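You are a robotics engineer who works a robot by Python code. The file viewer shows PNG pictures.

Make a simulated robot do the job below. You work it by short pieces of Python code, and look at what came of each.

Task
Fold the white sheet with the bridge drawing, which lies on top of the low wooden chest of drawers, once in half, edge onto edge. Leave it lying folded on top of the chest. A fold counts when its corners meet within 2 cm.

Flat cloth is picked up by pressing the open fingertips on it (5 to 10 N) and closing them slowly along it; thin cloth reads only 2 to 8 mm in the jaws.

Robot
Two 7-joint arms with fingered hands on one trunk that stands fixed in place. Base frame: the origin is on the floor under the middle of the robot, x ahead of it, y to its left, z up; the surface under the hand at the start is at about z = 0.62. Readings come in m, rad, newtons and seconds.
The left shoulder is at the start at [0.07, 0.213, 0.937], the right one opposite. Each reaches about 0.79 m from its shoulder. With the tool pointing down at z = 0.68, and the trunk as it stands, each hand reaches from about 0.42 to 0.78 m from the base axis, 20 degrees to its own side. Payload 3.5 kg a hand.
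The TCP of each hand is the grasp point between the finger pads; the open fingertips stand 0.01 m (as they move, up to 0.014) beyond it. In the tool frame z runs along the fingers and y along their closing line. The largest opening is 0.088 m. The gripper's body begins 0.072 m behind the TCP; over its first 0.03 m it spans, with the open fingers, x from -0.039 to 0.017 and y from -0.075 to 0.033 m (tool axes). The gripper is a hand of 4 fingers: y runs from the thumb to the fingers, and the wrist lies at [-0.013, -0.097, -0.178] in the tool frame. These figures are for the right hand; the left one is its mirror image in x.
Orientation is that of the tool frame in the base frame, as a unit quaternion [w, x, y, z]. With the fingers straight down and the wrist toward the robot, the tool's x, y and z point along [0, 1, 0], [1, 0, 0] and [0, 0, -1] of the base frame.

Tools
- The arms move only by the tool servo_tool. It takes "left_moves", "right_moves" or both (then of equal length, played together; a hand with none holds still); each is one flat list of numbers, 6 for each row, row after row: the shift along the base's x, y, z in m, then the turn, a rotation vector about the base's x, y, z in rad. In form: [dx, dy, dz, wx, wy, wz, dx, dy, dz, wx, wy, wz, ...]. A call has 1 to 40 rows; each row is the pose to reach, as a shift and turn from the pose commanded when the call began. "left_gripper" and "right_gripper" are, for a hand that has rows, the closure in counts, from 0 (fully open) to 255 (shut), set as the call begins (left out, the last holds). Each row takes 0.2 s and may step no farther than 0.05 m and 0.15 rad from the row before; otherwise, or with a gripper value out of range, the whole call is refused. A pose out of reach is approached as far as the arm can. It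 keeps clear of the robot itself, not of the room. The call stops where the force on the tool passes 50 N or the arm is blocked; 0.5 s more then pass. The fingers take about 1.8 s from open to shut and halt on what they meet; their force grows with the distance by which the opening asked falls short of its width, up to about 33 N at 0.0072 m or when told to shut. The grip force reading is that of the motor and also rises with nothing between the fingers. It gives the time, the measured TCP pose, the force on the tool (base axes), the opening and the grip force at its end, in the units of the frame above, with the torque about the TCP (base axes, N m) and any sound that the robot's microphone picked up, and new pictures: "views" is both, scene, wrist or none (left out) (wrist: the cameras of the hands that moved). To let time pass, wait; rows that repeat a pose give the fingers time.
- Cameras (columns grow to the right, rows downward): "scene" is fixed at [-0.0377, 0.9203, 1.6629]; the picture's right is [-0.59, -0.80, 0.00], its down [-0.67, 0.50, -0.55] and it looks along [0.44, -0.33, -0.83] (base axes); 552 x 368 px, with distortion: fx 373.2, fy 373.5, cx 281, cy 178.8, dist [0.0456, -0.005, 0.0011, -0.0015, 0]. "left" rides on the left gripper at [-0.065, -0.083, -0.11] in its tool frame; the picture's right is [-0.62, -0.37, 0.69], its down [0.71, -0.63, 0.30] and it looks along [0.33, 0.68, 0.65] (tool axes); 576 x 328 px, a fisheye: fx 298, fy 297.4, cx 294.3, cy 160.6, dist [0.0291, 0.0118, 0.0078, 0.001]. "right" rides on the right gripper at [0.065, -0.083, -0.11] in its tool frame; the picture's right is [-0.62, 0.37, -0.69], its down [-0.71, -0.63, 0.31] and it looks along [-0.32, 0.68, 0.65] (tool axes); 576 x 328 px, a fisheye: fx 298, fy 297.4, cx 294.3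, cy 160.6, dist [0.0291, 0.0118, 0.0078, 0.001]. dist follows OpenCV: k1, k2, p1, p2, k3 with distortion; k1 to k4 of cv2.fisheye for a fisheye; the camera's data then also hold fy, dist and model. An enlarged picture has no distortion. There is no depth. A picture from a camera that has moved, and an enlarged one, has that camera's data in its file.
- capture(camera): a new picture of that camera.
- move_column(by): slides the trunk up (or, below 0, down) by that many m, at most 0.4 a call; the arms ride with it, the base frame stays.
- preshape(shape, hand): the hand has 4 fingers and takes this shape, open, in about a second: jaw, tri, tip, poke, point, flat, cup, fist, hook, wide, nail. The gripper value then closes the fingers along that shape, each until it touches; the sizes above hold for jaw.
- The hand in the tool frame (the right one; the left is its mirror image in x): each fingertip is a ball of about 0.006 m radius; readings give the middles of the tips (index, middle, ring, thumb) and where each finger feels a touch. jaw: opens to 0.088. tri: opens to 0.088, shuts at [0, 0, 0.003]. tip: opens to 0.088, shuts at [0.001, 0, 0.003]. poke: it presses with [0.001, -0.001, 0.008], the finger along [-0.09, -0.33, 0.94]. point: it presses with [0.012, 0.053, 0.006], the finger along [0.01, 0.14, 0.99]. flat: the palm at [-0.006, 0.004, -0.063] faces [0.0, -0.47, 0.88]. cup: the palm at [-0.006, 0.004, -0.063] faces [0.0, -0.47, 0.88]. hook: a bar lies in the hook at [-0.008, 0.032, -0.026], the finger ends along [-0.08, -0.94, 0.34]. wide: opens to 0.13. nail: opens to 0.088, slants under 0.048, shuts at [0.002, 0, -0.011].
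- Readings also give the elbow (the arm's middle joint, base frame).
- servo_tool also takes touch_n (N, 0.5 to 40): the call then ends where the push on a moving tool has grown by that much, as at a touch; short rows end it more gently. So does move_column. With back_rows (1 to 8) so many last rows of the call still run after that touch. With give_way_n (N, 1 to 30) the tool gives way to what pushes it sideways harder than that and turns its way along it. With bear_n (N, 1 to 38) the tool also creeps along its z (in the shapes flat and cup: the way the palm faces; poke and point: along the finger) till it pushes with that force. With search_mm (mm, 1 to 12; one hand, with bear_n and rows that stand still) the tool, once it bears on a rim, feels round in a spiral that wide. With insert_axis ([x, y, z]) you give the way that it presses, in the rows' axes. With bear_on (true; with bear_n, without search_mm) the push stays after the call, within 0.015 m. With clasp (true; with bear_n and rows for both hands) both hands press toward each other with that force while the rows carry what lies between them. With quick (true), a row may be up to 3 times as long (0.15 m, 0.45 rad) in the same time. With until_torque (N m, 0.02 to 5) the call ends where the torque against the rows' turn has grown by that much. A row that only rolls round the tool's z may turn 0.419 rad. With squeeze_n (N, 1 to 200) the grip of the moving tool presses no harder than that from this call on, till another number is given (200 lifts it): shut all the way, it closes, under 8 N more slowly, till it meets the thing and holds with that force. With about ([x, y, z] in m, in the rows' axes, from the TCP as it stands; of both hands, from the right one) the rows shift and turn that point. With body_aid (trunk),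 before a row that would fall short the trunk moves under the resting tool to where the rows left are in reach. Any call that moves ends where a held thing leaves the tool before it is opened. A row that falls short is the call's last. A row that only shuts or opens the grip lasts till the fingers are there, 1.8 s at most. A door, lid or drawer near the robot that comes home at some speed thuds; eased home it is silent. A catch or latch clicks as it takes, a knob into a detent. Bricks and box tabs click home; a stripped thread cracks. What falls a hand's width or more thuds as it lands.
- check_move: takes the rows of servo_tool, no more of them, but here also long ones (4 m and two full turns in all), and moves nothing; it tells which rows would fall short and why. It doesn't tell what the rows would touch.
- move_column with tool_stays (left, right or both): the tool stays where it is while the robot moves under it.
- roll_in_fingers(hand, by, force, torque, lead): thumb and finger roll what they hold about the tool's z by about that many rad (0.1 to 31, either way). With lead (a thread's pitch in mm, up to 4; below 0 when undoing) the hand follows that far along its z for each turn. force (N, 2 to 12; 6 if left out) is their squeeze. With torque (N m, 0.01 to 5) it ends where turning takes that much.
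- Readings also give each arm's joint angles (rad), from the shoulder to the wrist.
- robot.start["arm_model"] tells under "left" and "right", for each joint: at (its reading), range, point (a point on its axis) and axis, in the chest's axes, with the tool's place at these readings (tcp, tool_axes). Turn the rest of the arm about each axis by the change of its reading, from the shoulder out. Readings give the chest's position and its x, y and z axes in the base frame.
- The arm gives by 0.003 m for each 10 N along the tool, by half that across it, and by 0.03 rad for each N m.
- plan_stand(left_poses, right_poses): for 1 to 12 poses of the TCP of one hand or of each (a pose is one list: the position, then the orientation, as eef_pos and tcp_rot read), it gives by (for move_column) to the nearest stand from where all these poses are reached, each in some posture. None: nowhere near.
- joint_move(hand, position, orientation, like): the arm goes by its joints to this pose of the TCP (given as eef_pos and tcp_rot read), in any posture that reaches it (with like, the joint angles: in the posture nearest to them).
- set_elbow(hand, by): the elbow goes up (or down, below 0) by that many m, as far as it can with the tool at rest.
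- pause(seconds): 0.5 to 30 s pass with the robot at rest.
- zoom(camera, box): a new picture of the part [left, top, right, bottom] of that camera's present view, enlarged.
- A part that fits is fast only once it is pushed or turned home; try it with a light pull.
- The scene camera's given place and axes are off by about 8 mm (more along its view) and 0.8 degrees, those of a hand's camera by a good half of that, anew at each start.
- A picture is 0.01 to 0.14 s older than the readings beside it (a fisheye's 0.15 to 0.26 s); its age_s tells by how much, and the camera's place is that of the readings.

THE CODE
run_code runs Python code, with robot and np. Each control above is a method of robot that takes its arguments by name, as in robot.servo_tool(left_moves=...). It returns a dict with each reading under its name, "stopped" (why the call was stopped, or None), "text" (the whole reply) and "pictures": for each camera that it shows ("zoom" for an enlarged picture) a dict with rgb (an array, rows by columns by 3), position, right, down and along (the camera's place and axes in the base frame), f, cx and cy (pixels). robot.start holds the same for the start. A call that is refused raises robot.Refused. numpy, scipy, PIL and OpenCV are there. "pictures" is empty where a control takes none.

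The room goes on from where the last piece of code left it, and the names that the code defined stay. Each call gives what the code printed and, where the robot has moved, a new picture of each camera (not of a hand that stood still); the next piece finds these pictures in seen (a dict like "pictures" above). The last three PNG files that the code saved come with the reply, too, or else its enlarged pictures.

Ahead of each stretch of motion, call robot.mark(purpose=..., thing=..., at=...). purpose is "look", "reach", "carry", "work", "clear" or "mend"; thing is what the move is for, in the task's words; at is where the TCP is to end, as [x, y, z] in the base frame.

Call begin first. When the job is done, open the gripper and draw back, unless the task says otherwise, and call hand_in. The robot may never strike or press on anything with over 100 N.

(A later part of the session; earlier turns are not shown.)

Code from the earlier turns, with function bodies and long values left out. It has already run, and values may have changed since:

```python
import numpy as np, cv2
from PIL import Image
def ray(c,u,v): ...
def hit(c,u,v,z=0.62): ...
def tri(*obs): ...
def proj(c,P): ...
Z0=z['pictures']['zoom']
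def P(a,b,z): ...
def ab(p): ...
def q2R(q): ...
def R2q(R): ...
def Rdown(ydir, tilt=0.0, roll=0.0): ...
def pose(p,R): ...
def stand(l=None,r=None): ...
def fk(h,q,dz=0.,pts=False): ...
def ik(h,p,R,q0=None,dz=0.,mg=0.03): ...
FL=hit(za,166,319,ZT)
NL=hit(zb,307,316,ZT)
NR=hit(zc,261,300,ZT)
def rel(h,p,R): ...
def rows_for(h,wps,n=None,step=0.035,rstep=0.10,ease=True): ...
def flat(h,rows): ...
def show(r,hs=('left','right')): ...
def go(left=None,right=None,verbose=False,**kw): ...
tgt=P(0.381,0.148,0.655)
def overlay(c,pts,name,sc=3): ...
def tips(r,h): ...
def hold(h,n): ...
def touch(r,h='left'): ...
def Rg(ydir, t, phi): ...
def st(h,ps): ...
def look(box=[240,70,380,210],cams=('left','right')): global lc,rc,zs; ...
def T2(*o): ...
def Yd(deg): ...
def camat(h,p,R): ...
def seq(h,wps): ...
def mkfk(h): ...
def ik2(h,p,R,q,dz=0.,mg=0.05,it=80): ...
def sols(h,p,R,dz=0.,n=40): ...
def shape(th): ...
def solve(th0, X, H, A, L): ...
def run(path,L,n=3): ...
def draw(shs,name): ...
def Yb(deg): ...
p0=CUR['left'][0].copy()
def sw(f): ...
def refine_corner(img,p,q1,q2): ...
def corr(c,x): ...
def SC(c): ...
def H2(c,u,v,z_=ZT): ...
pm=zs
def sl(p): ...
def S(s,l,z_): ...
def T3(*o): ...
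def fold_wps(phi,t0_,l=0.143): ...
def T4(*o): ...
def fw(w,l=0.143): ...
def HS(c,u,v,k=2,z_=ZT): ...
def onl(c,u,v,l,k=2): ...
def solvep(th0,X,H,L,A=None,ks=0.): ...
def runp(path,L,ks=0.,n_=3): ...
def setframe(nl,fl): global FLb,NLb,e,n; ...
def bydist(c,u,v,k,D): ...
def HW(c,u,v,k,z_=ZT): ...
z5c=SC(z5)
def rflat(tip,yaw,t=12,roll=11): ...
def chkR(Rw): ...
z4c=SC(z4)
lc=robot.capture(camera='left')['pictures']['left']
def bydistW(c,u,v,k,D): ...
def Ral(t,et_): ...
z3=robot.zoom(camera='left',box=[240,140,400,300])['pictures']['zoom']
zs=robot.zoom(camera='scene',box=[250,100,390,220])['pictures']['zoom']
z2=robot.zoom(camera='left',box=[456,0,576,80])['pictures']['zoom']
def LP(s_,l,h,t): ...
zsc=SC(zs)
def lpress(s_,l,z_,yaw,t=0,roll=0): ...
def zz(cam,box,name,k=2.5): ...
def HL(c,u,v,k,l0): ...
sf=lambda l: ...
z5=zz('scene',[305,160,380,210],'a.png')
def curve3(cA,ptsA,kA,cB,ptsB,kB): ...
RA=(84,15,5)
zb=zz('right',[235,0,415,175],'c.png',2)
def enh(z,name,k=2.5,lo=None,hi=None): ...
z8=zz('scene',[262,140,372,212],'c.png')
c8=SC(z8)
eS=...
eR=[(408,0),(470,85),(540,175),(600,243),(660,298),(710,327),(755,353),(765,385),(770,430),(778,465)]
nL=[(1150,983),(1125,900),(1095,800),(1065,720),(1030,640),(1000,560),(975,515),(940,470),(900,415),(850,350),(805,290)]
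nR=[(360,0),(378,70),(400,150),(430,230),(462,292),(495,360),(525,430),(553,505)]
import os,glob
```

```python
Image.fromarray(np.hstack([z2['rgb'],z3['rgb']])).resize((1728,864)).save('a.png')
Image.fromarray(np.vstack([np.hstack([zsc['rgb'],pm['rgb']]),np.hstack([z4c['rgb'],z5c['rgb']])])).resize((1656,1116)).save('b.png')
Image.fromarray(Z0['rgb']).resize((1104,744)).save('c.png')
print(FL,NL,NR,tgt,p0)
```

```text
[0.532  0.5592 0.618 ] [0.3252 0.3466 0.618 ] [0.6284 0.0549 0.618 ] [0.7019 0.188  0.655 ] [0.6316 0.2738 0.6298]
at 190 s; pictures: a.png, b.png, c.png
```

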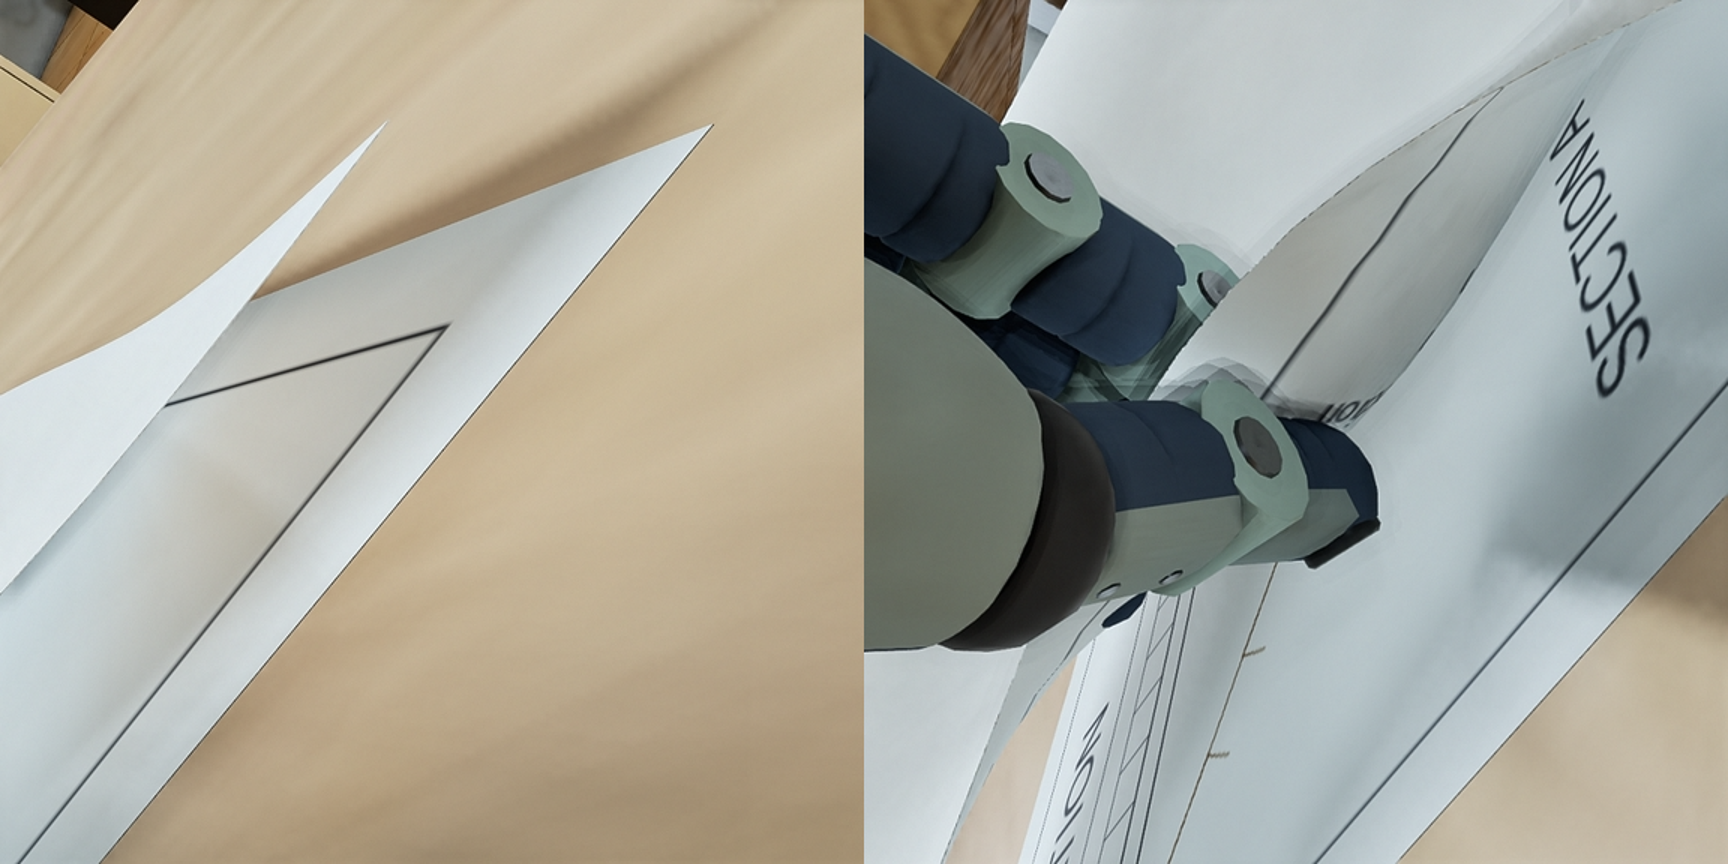

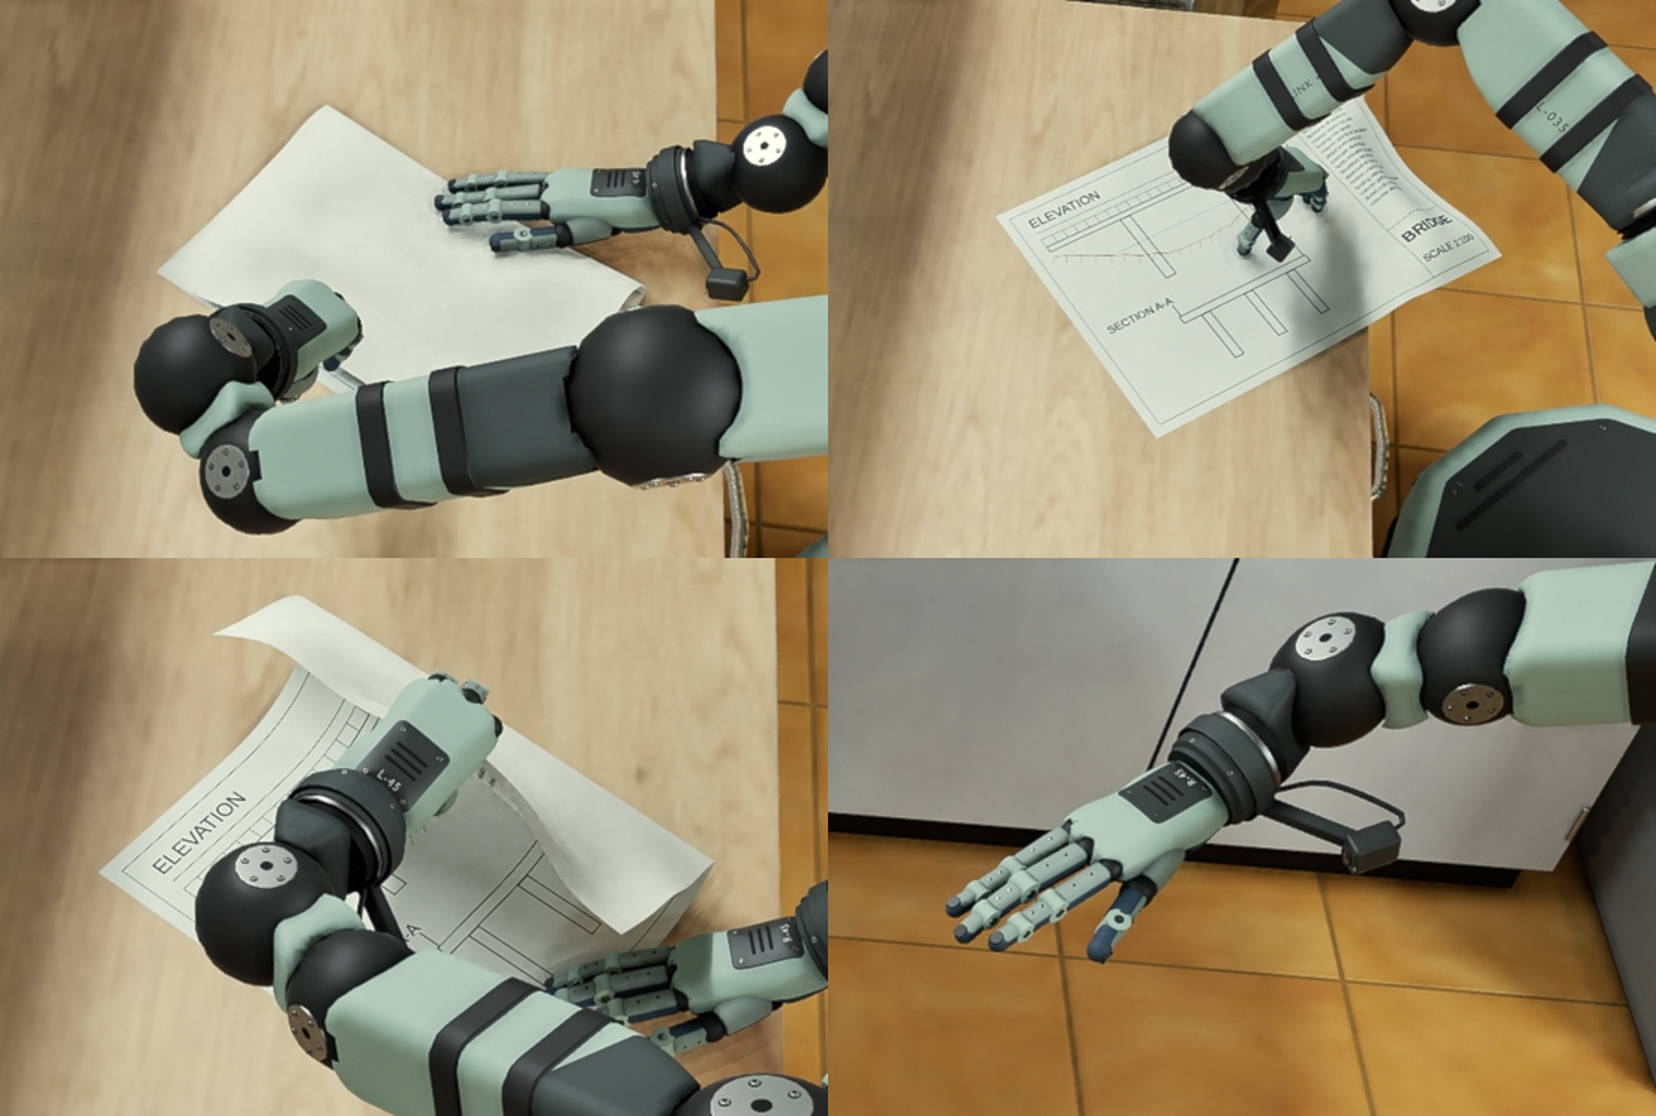

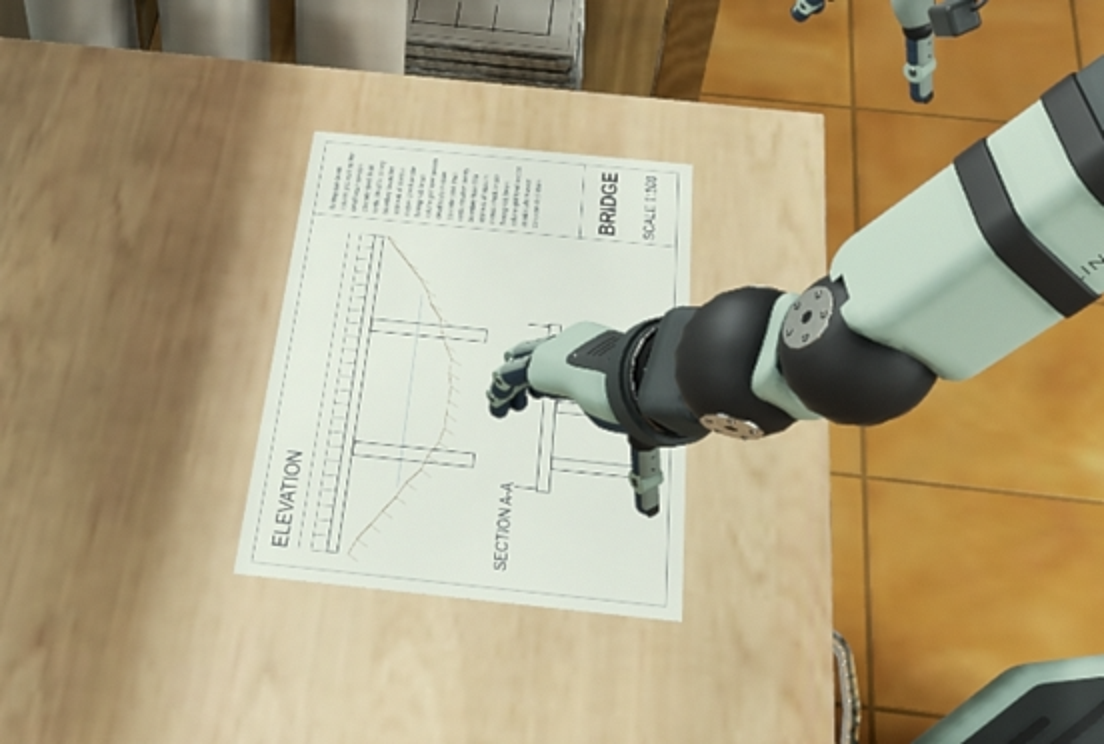

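```python
print([HS(zb,u,v,2,0.625) for u,v in [(600,455),(680,500),(760,545),(850,600)]])
yw=-39
Lw=[lpress(0.06,0.05,0.678,-38),lpress(0.0615,0.112,0.662,yw)]
Rw=[rflat(S(0.138,-0.010,0.630),*RA),rflat(S(0.138,-0.03,0.632),*RA),rflat(S(0.138,-0.044,0.637),*RA)]
chk=robot.check_move(left_moves=seq('left',Lw+[lpress(0.0615,0.112,0.627,yw)]),right_moves=seq('right',Rw))['text'];print(chk[:200])
if chk.startswith('every'):
    robot.mark(purpose='mend',thing='dent in the flap of the folded sheet',at=[float(x) for x in S(0.0615,0.112,0.63)])
    r=go(left=rows_for('left',Lw,n=7),right=rows_for('right',Rw,n=7),left_gripper=46)
    print([sl(t) for t in tips(r,'left')])
    look(box=[255,110,390,212])
    zb=zz('right',[235,0,415,175],'c.png',2)
```

```text
[array([0.0616, 0.0684, 0.625 ]), array([0.0643, 0.1071, 0.625 ]), array([0.0677, 0.1563, 0.625 ]), array([0.0748, 0.2255, 0.625 ])]
every row is in reach
left fingertips at the last pose, as now bent (base frame): [[0.465, 0.365, 0.621], [0.479, 0.366, 0.622], [0.493, 0.368, 0.624], [0.462, 0.433, 0.621]]
right fingertips at the l
t 192.0 stopped: None
left ab [0.0659 0.1346 0.66  ] F [-0.7, -0.4, 0.0] w 0.0725 g 0.0 q [2.082, 0.686, -0.311, 1.248, -0.892, -0.916, -1.518]
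right ab [ 0.0233 -0.1177  0.6007] F [-0.6, 0.2, -0.1] w 0.0804 g 0.0 q [0.979, -0.225, 1.344, 1.798, 0.51, 1.37, -1.154]
[array([0.102 , 0.1021, 0.6575]), array([0.1041, 0.1162, 0.6567]), array([0.1055, 0.1291, 0.6601]), array([0.0186, 0.1146, 0.6565])]
at 192 s; pictures: scene, right, left, a.png, b.png, c.png
```

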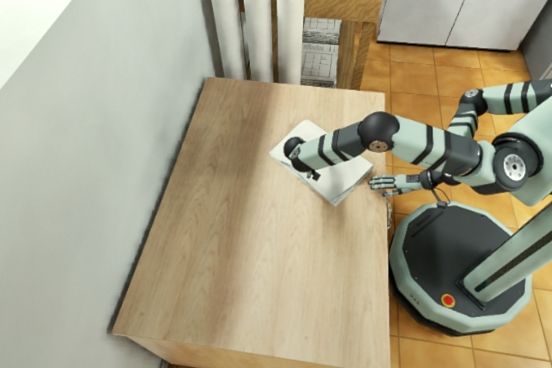

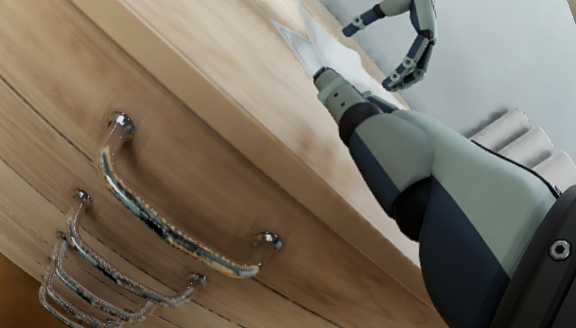

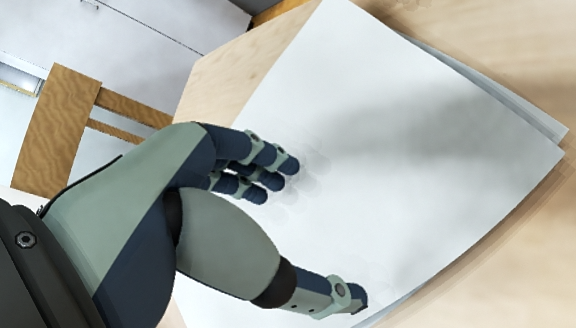

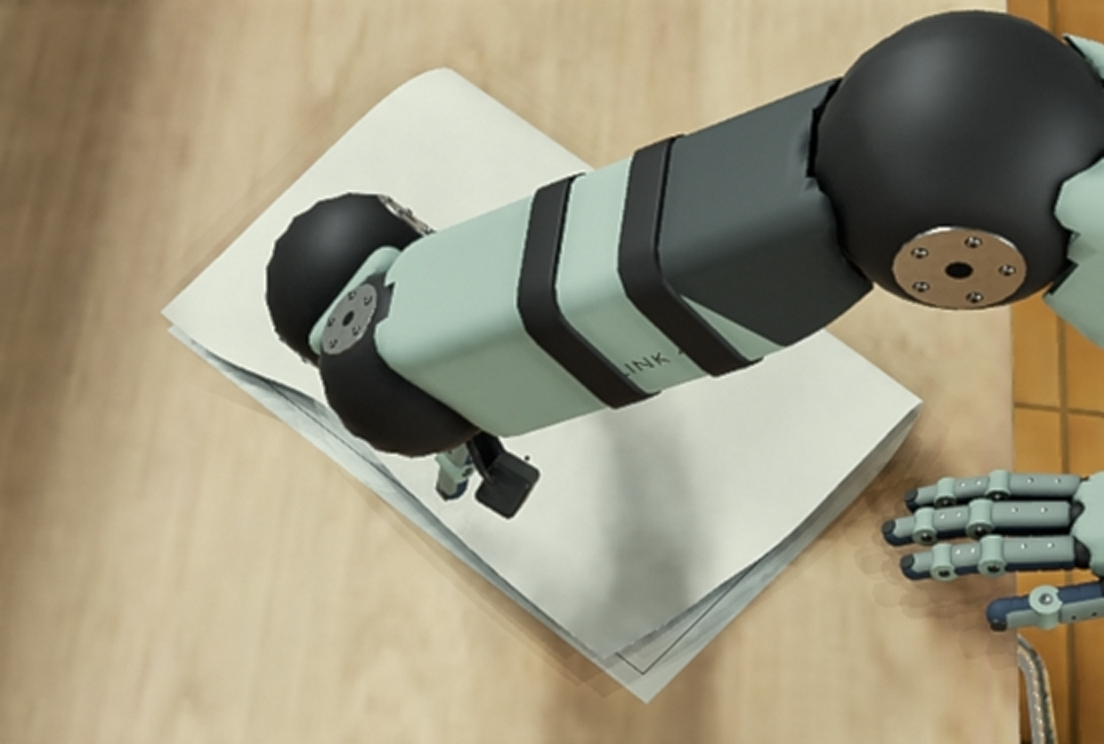

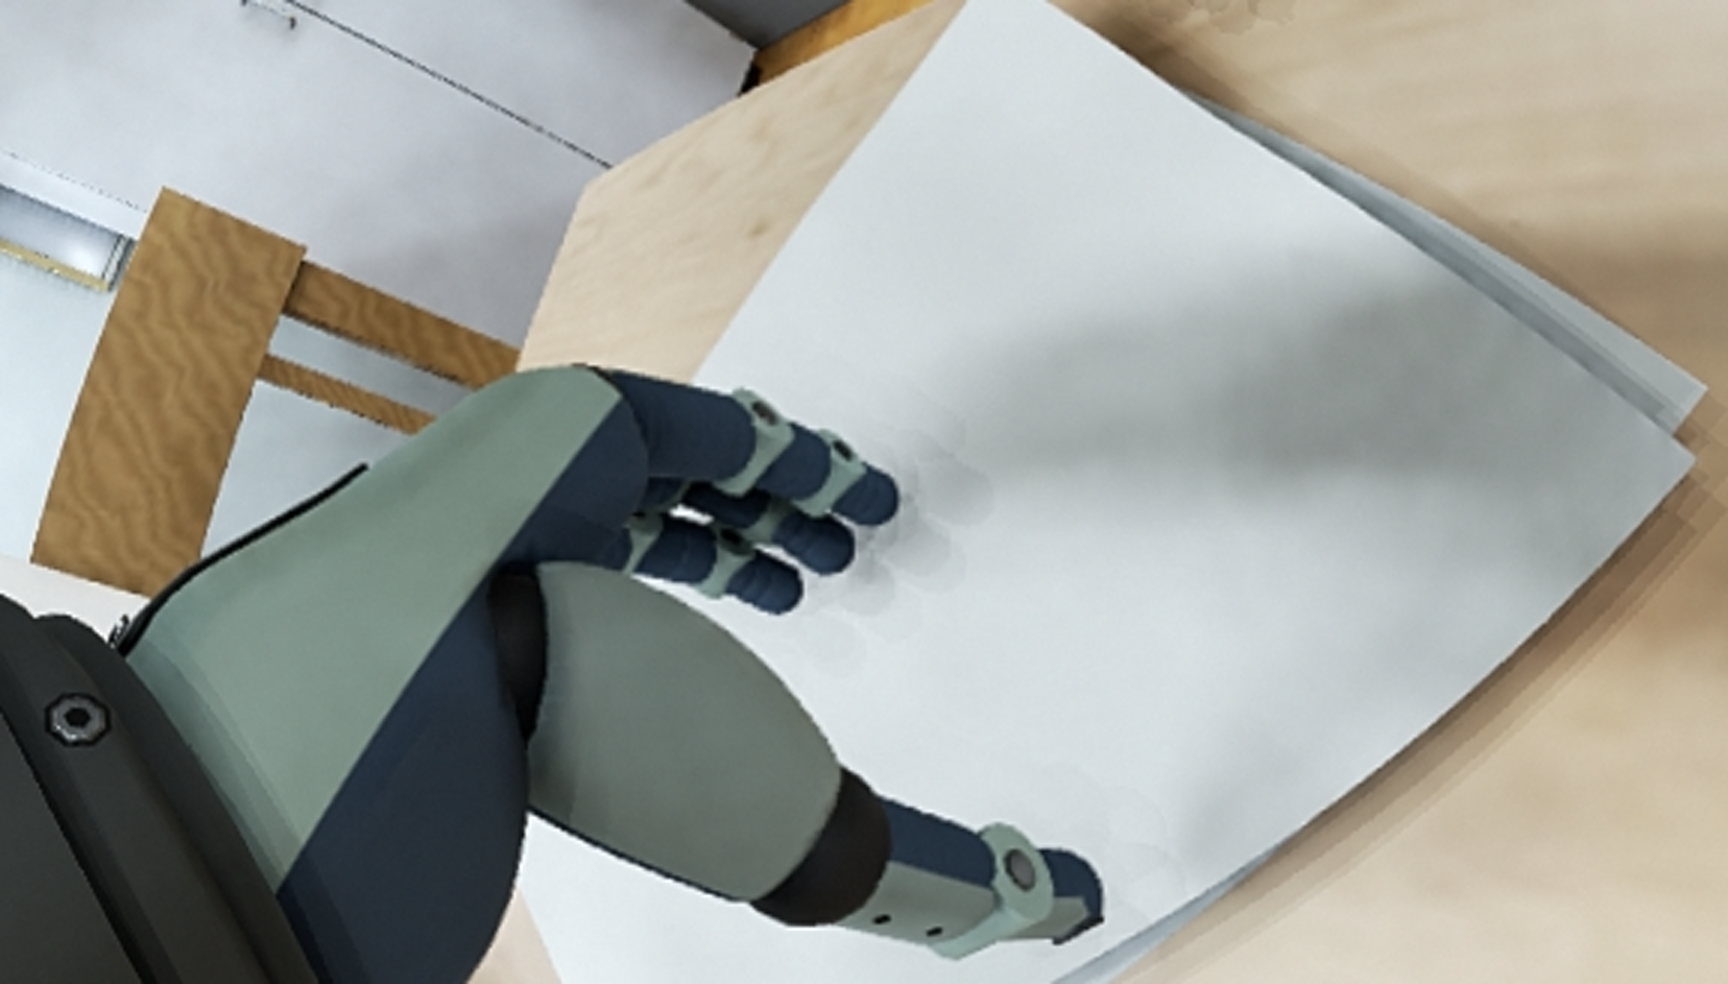

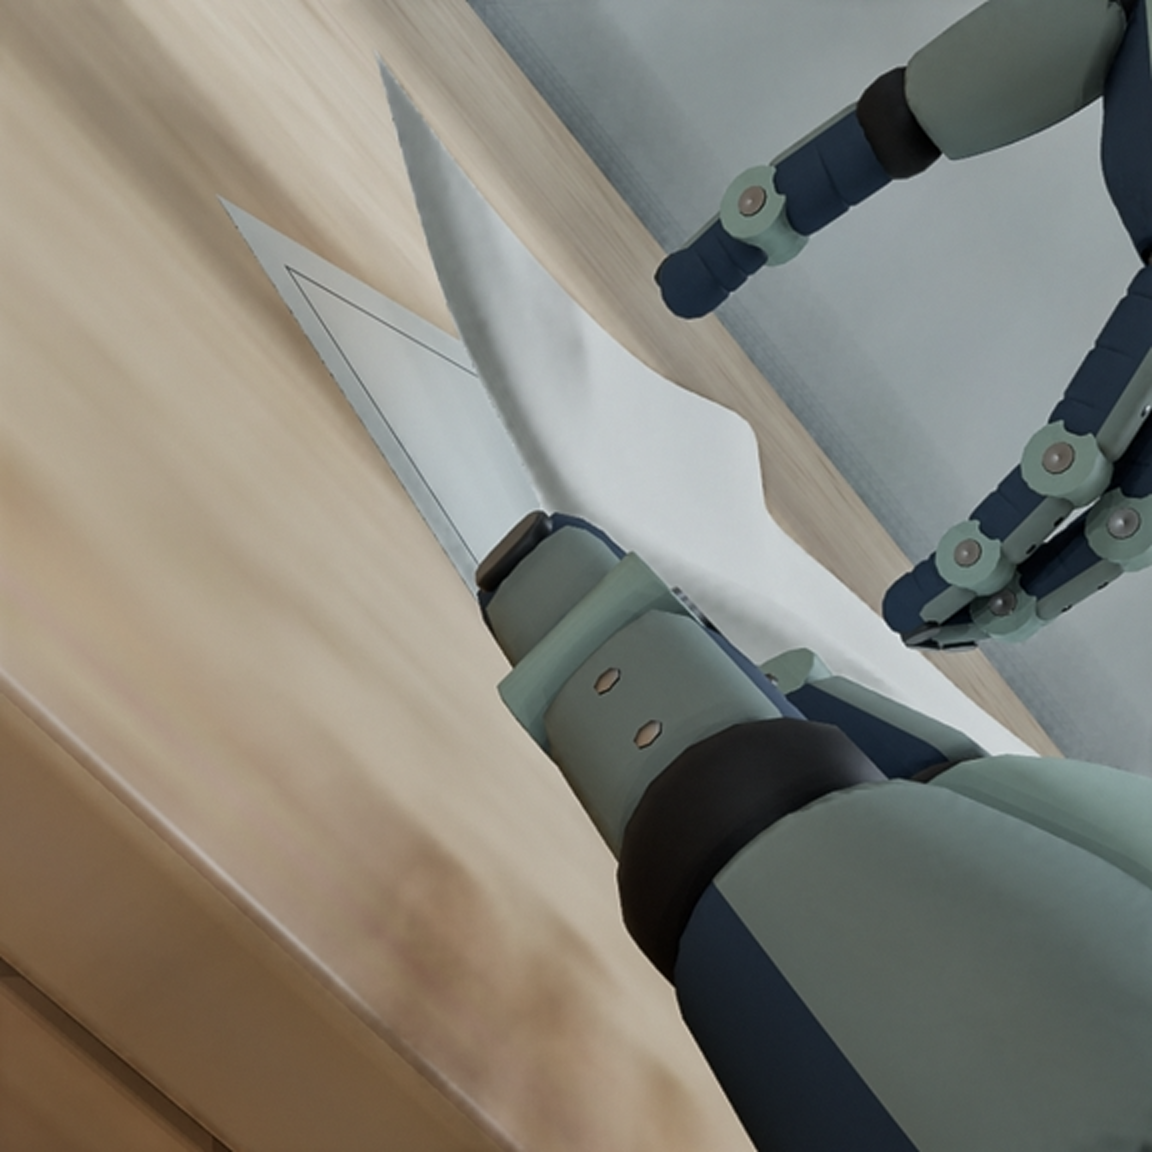

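```python
robot.mark(purpose='mend',thing='bend the dent in the flap back',at=[float(x) for x in S(0.064,0.112,0.63)])
r=go(left=rows_for('left',[lpress(0.064,0.112,0.624,yw)],n=5,ease=False),touch_n=3)
r=go(left=hold('left',2),bear_n=6)
print([sl(t) for t in tips(r,'left')]);touch(r,'left')
za=zz('right',[235,0,415,175],'a.png',2)
r=go(left=hold('left',4),bear_n=6,left_gripper=102)
print([sl(t) for t in tips(r,'left')])
lc=robot.capture(camera='left')['pictures']['left'];overlay(lc,[],'b.png')
zb=zz('right',[235,0,415,175],'c.png',2)
```

```text
t 194.0 stopped: stopped in row 5 (left hand): the force on the tool changed by as much as was asked; the commanded pose now lies on the row's line, as far along as the tool got
left ab [0.0666 0.1341 0.6306] F [0.0, 0.8, 1.9] w 0.0721 g 0.0 q [1.977, 0.698, -0.264, 1.199, -0.888, -0.881, -1.543]
t 195.1 stopped: None
left ab [0.0667 0.1339 0.6306] F [-1.2, 0.8, 5.9] w 0.0721 g 0.2 q [1.972, 0.703, -0.257, 1.192, -0.892, -0.887, -1.543]
[array([0.1031, 0.1019, 0.6284]), array([0.1052, 0.116 , 0.6276]), array([0.1066, 0.1289, 0.631 ]), array([0.0195, 0.1152, 0.6273])]
['left_fingertips: [[-0.0048, 0.0413, 0.0028], [0.0094, 0.042, 0.0037], [0.0224, 0.0422, 0.0003], [0.0003, -0.0432, 0.0027]]']
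t 196.5 stopped: None
left ab [0.0669 0.1338 0.6303] F [0.7, 0.4, 4.9] w 0.0572 g 6.2 q [1.974, 0.7, -0.262, 1.196, -0.89, -0.883, -1.545]
[array([0.0951, 0.1022, 0.6275]), array([0.0993, 0.1163, 0.6283]), array([0.0981, 0.1305, 0.6307]), array([0.0252, 0.1157, 0.628 ])]
at 197 s; pictures: scene, left, a.png, b.png, c.png
```

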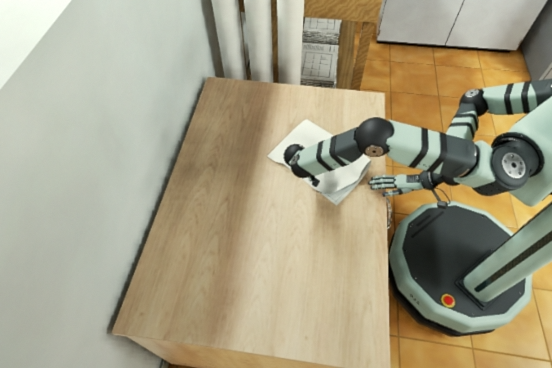

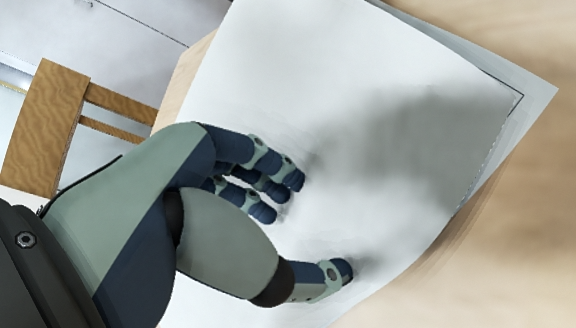

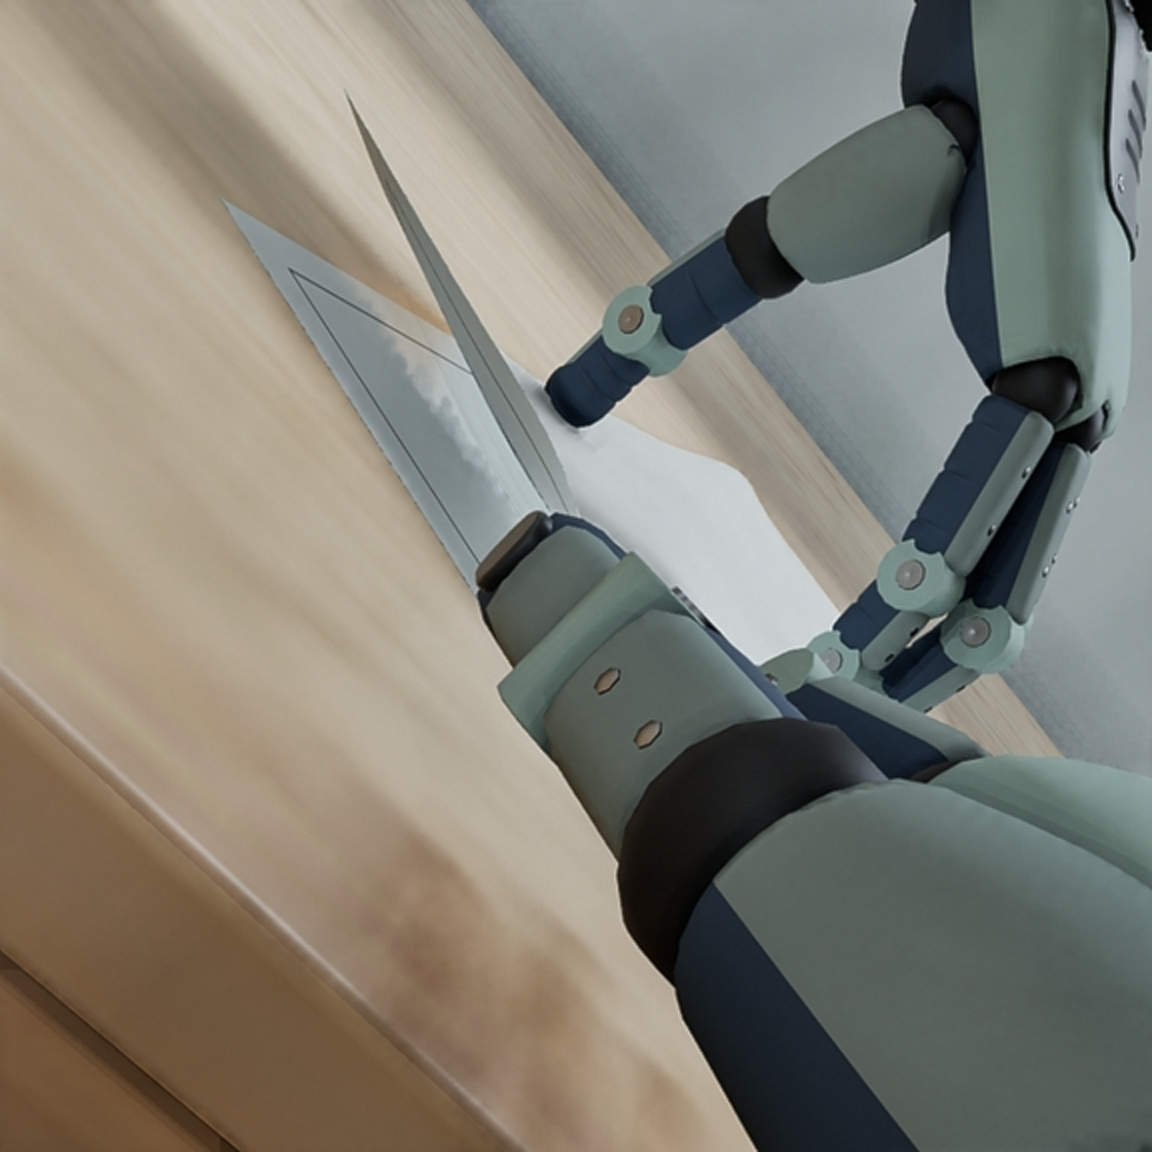

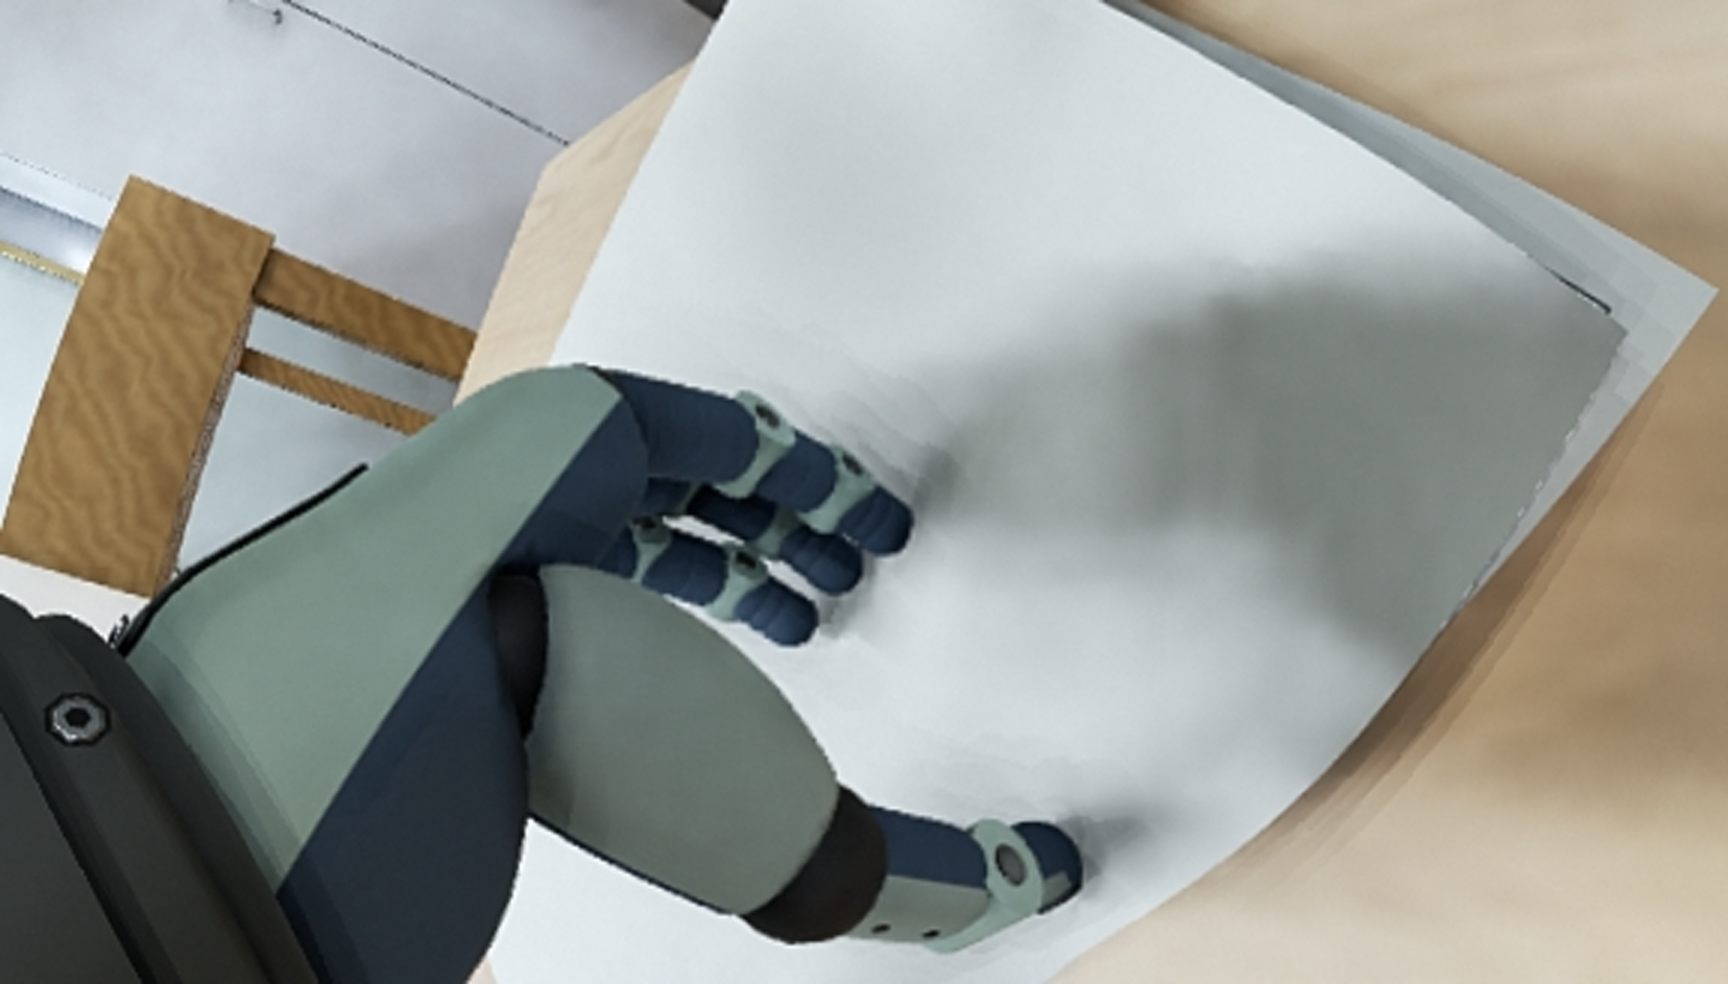

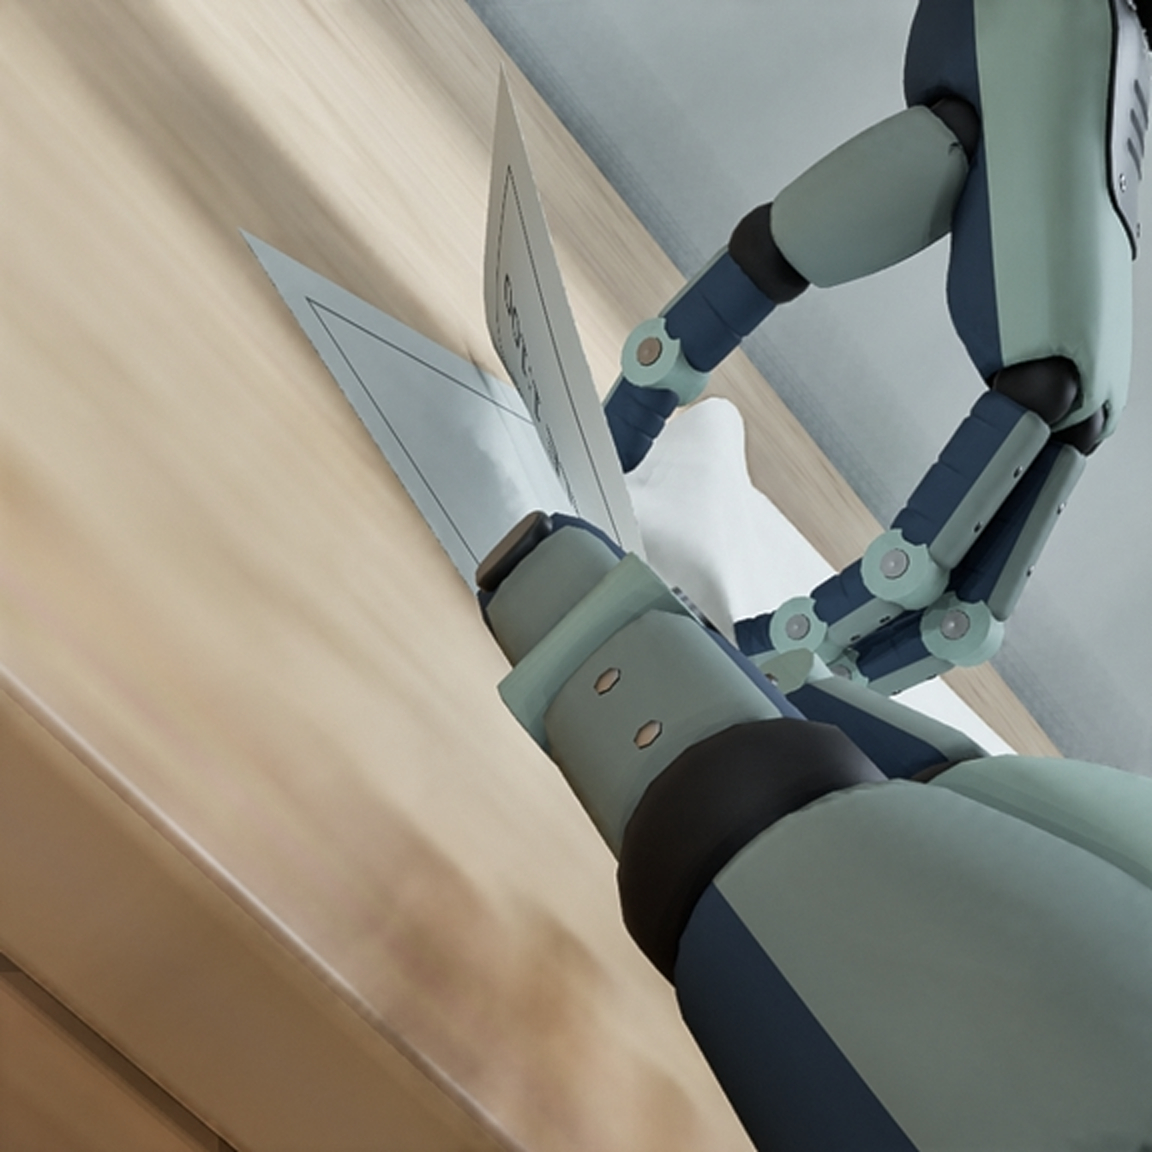

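```python
za=zz('right',[315,45,385,115],'a.png',2)
zl=zz('left',[230,100,470,328],'b.png',2)
z8=zz('scene',[258,112,388,212],'c.png')
```

```text
at 197 s; pictures: a.png, b.png, c.png
```

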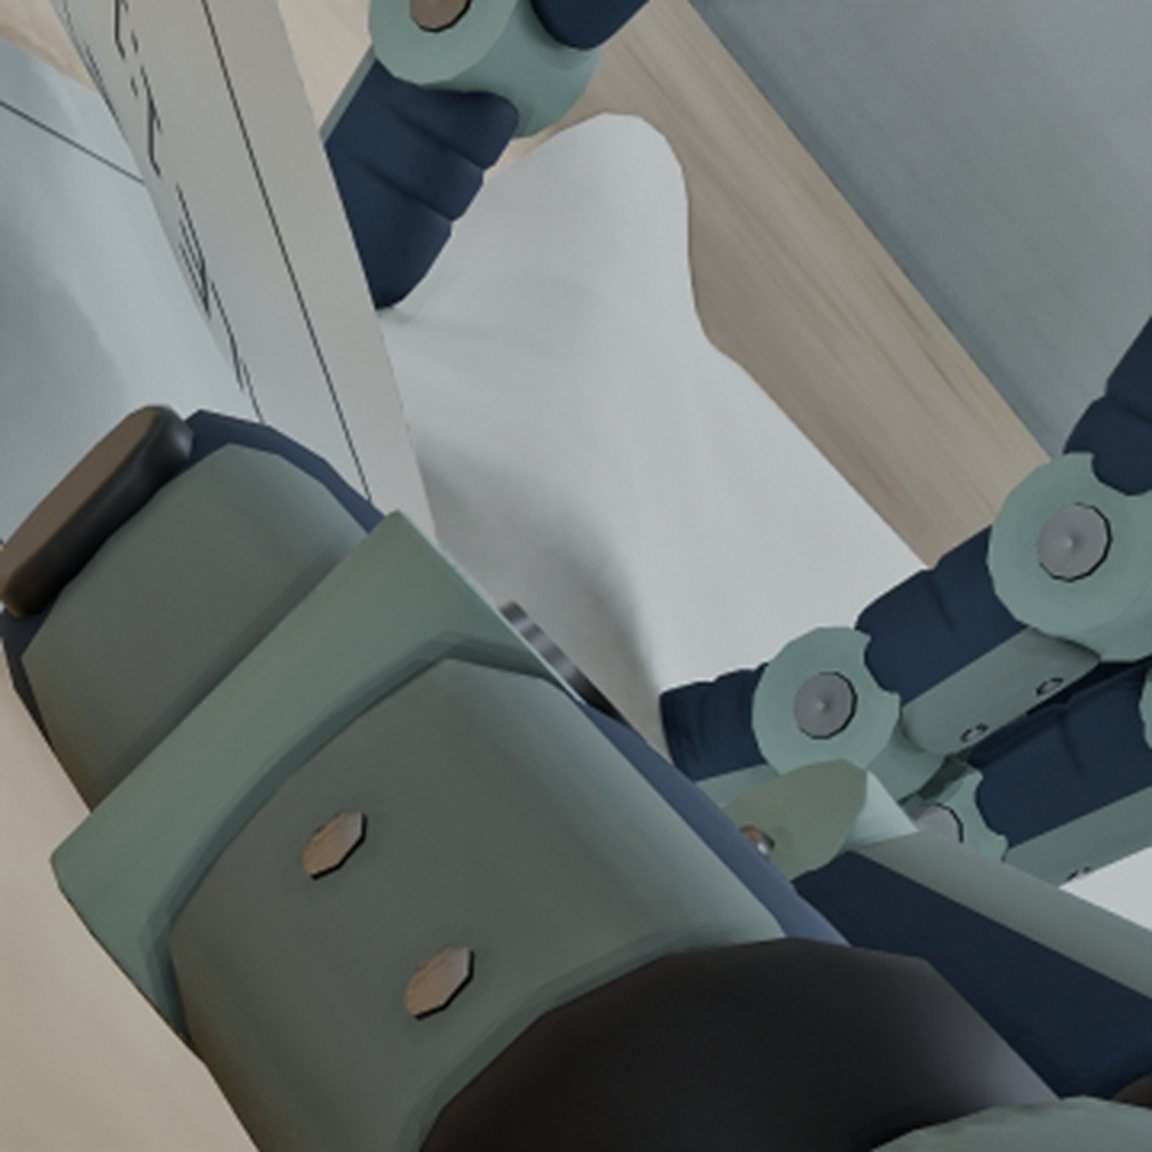

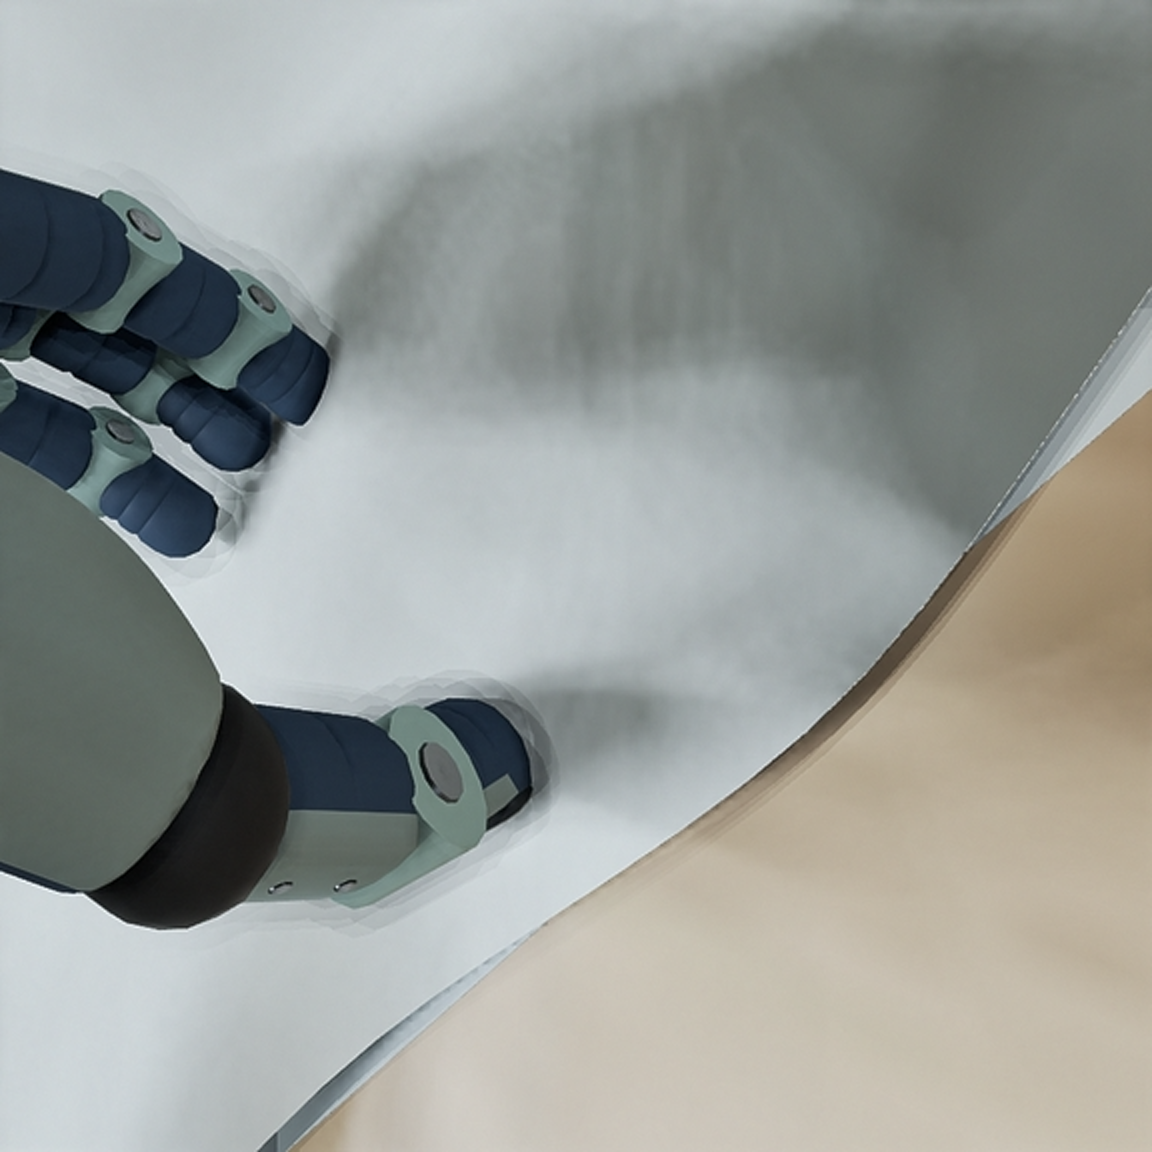

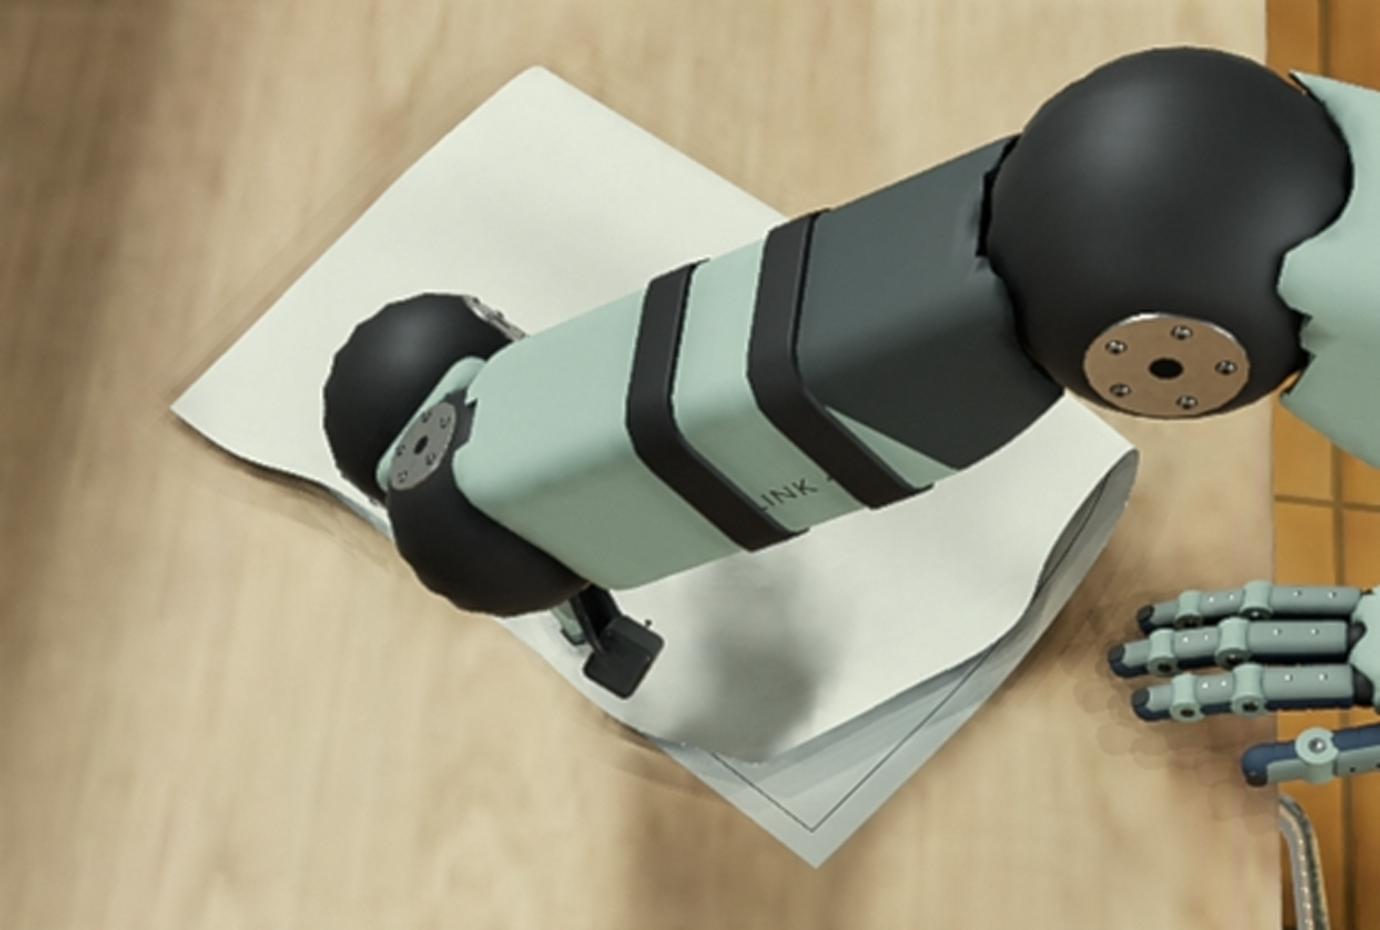

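```python
r=go(left=rows_for('left',[lpress(0.064,0.112,0.675,yw)],n=8))
z8=zz('scene',[258,112,388,212],'a.png')
lc=robot.capture(camera='left')['pictures']['left'];overlay(lc,[],'b.png')
zb=zz('right',[235,0,415,175],'c.png',2)
```

```text
t 199.5 stopped: None
left ab [0.0674 0.1341 0.6735] F [-0.5, 0.2, -0.5] w 0.0518 g 0.1 q [2.117, 0.677, -0.328, 1.26, -0.902, -0.927, -1.501]
at 200 s; pictures: scene, left, a.png, b.png, c.png
```

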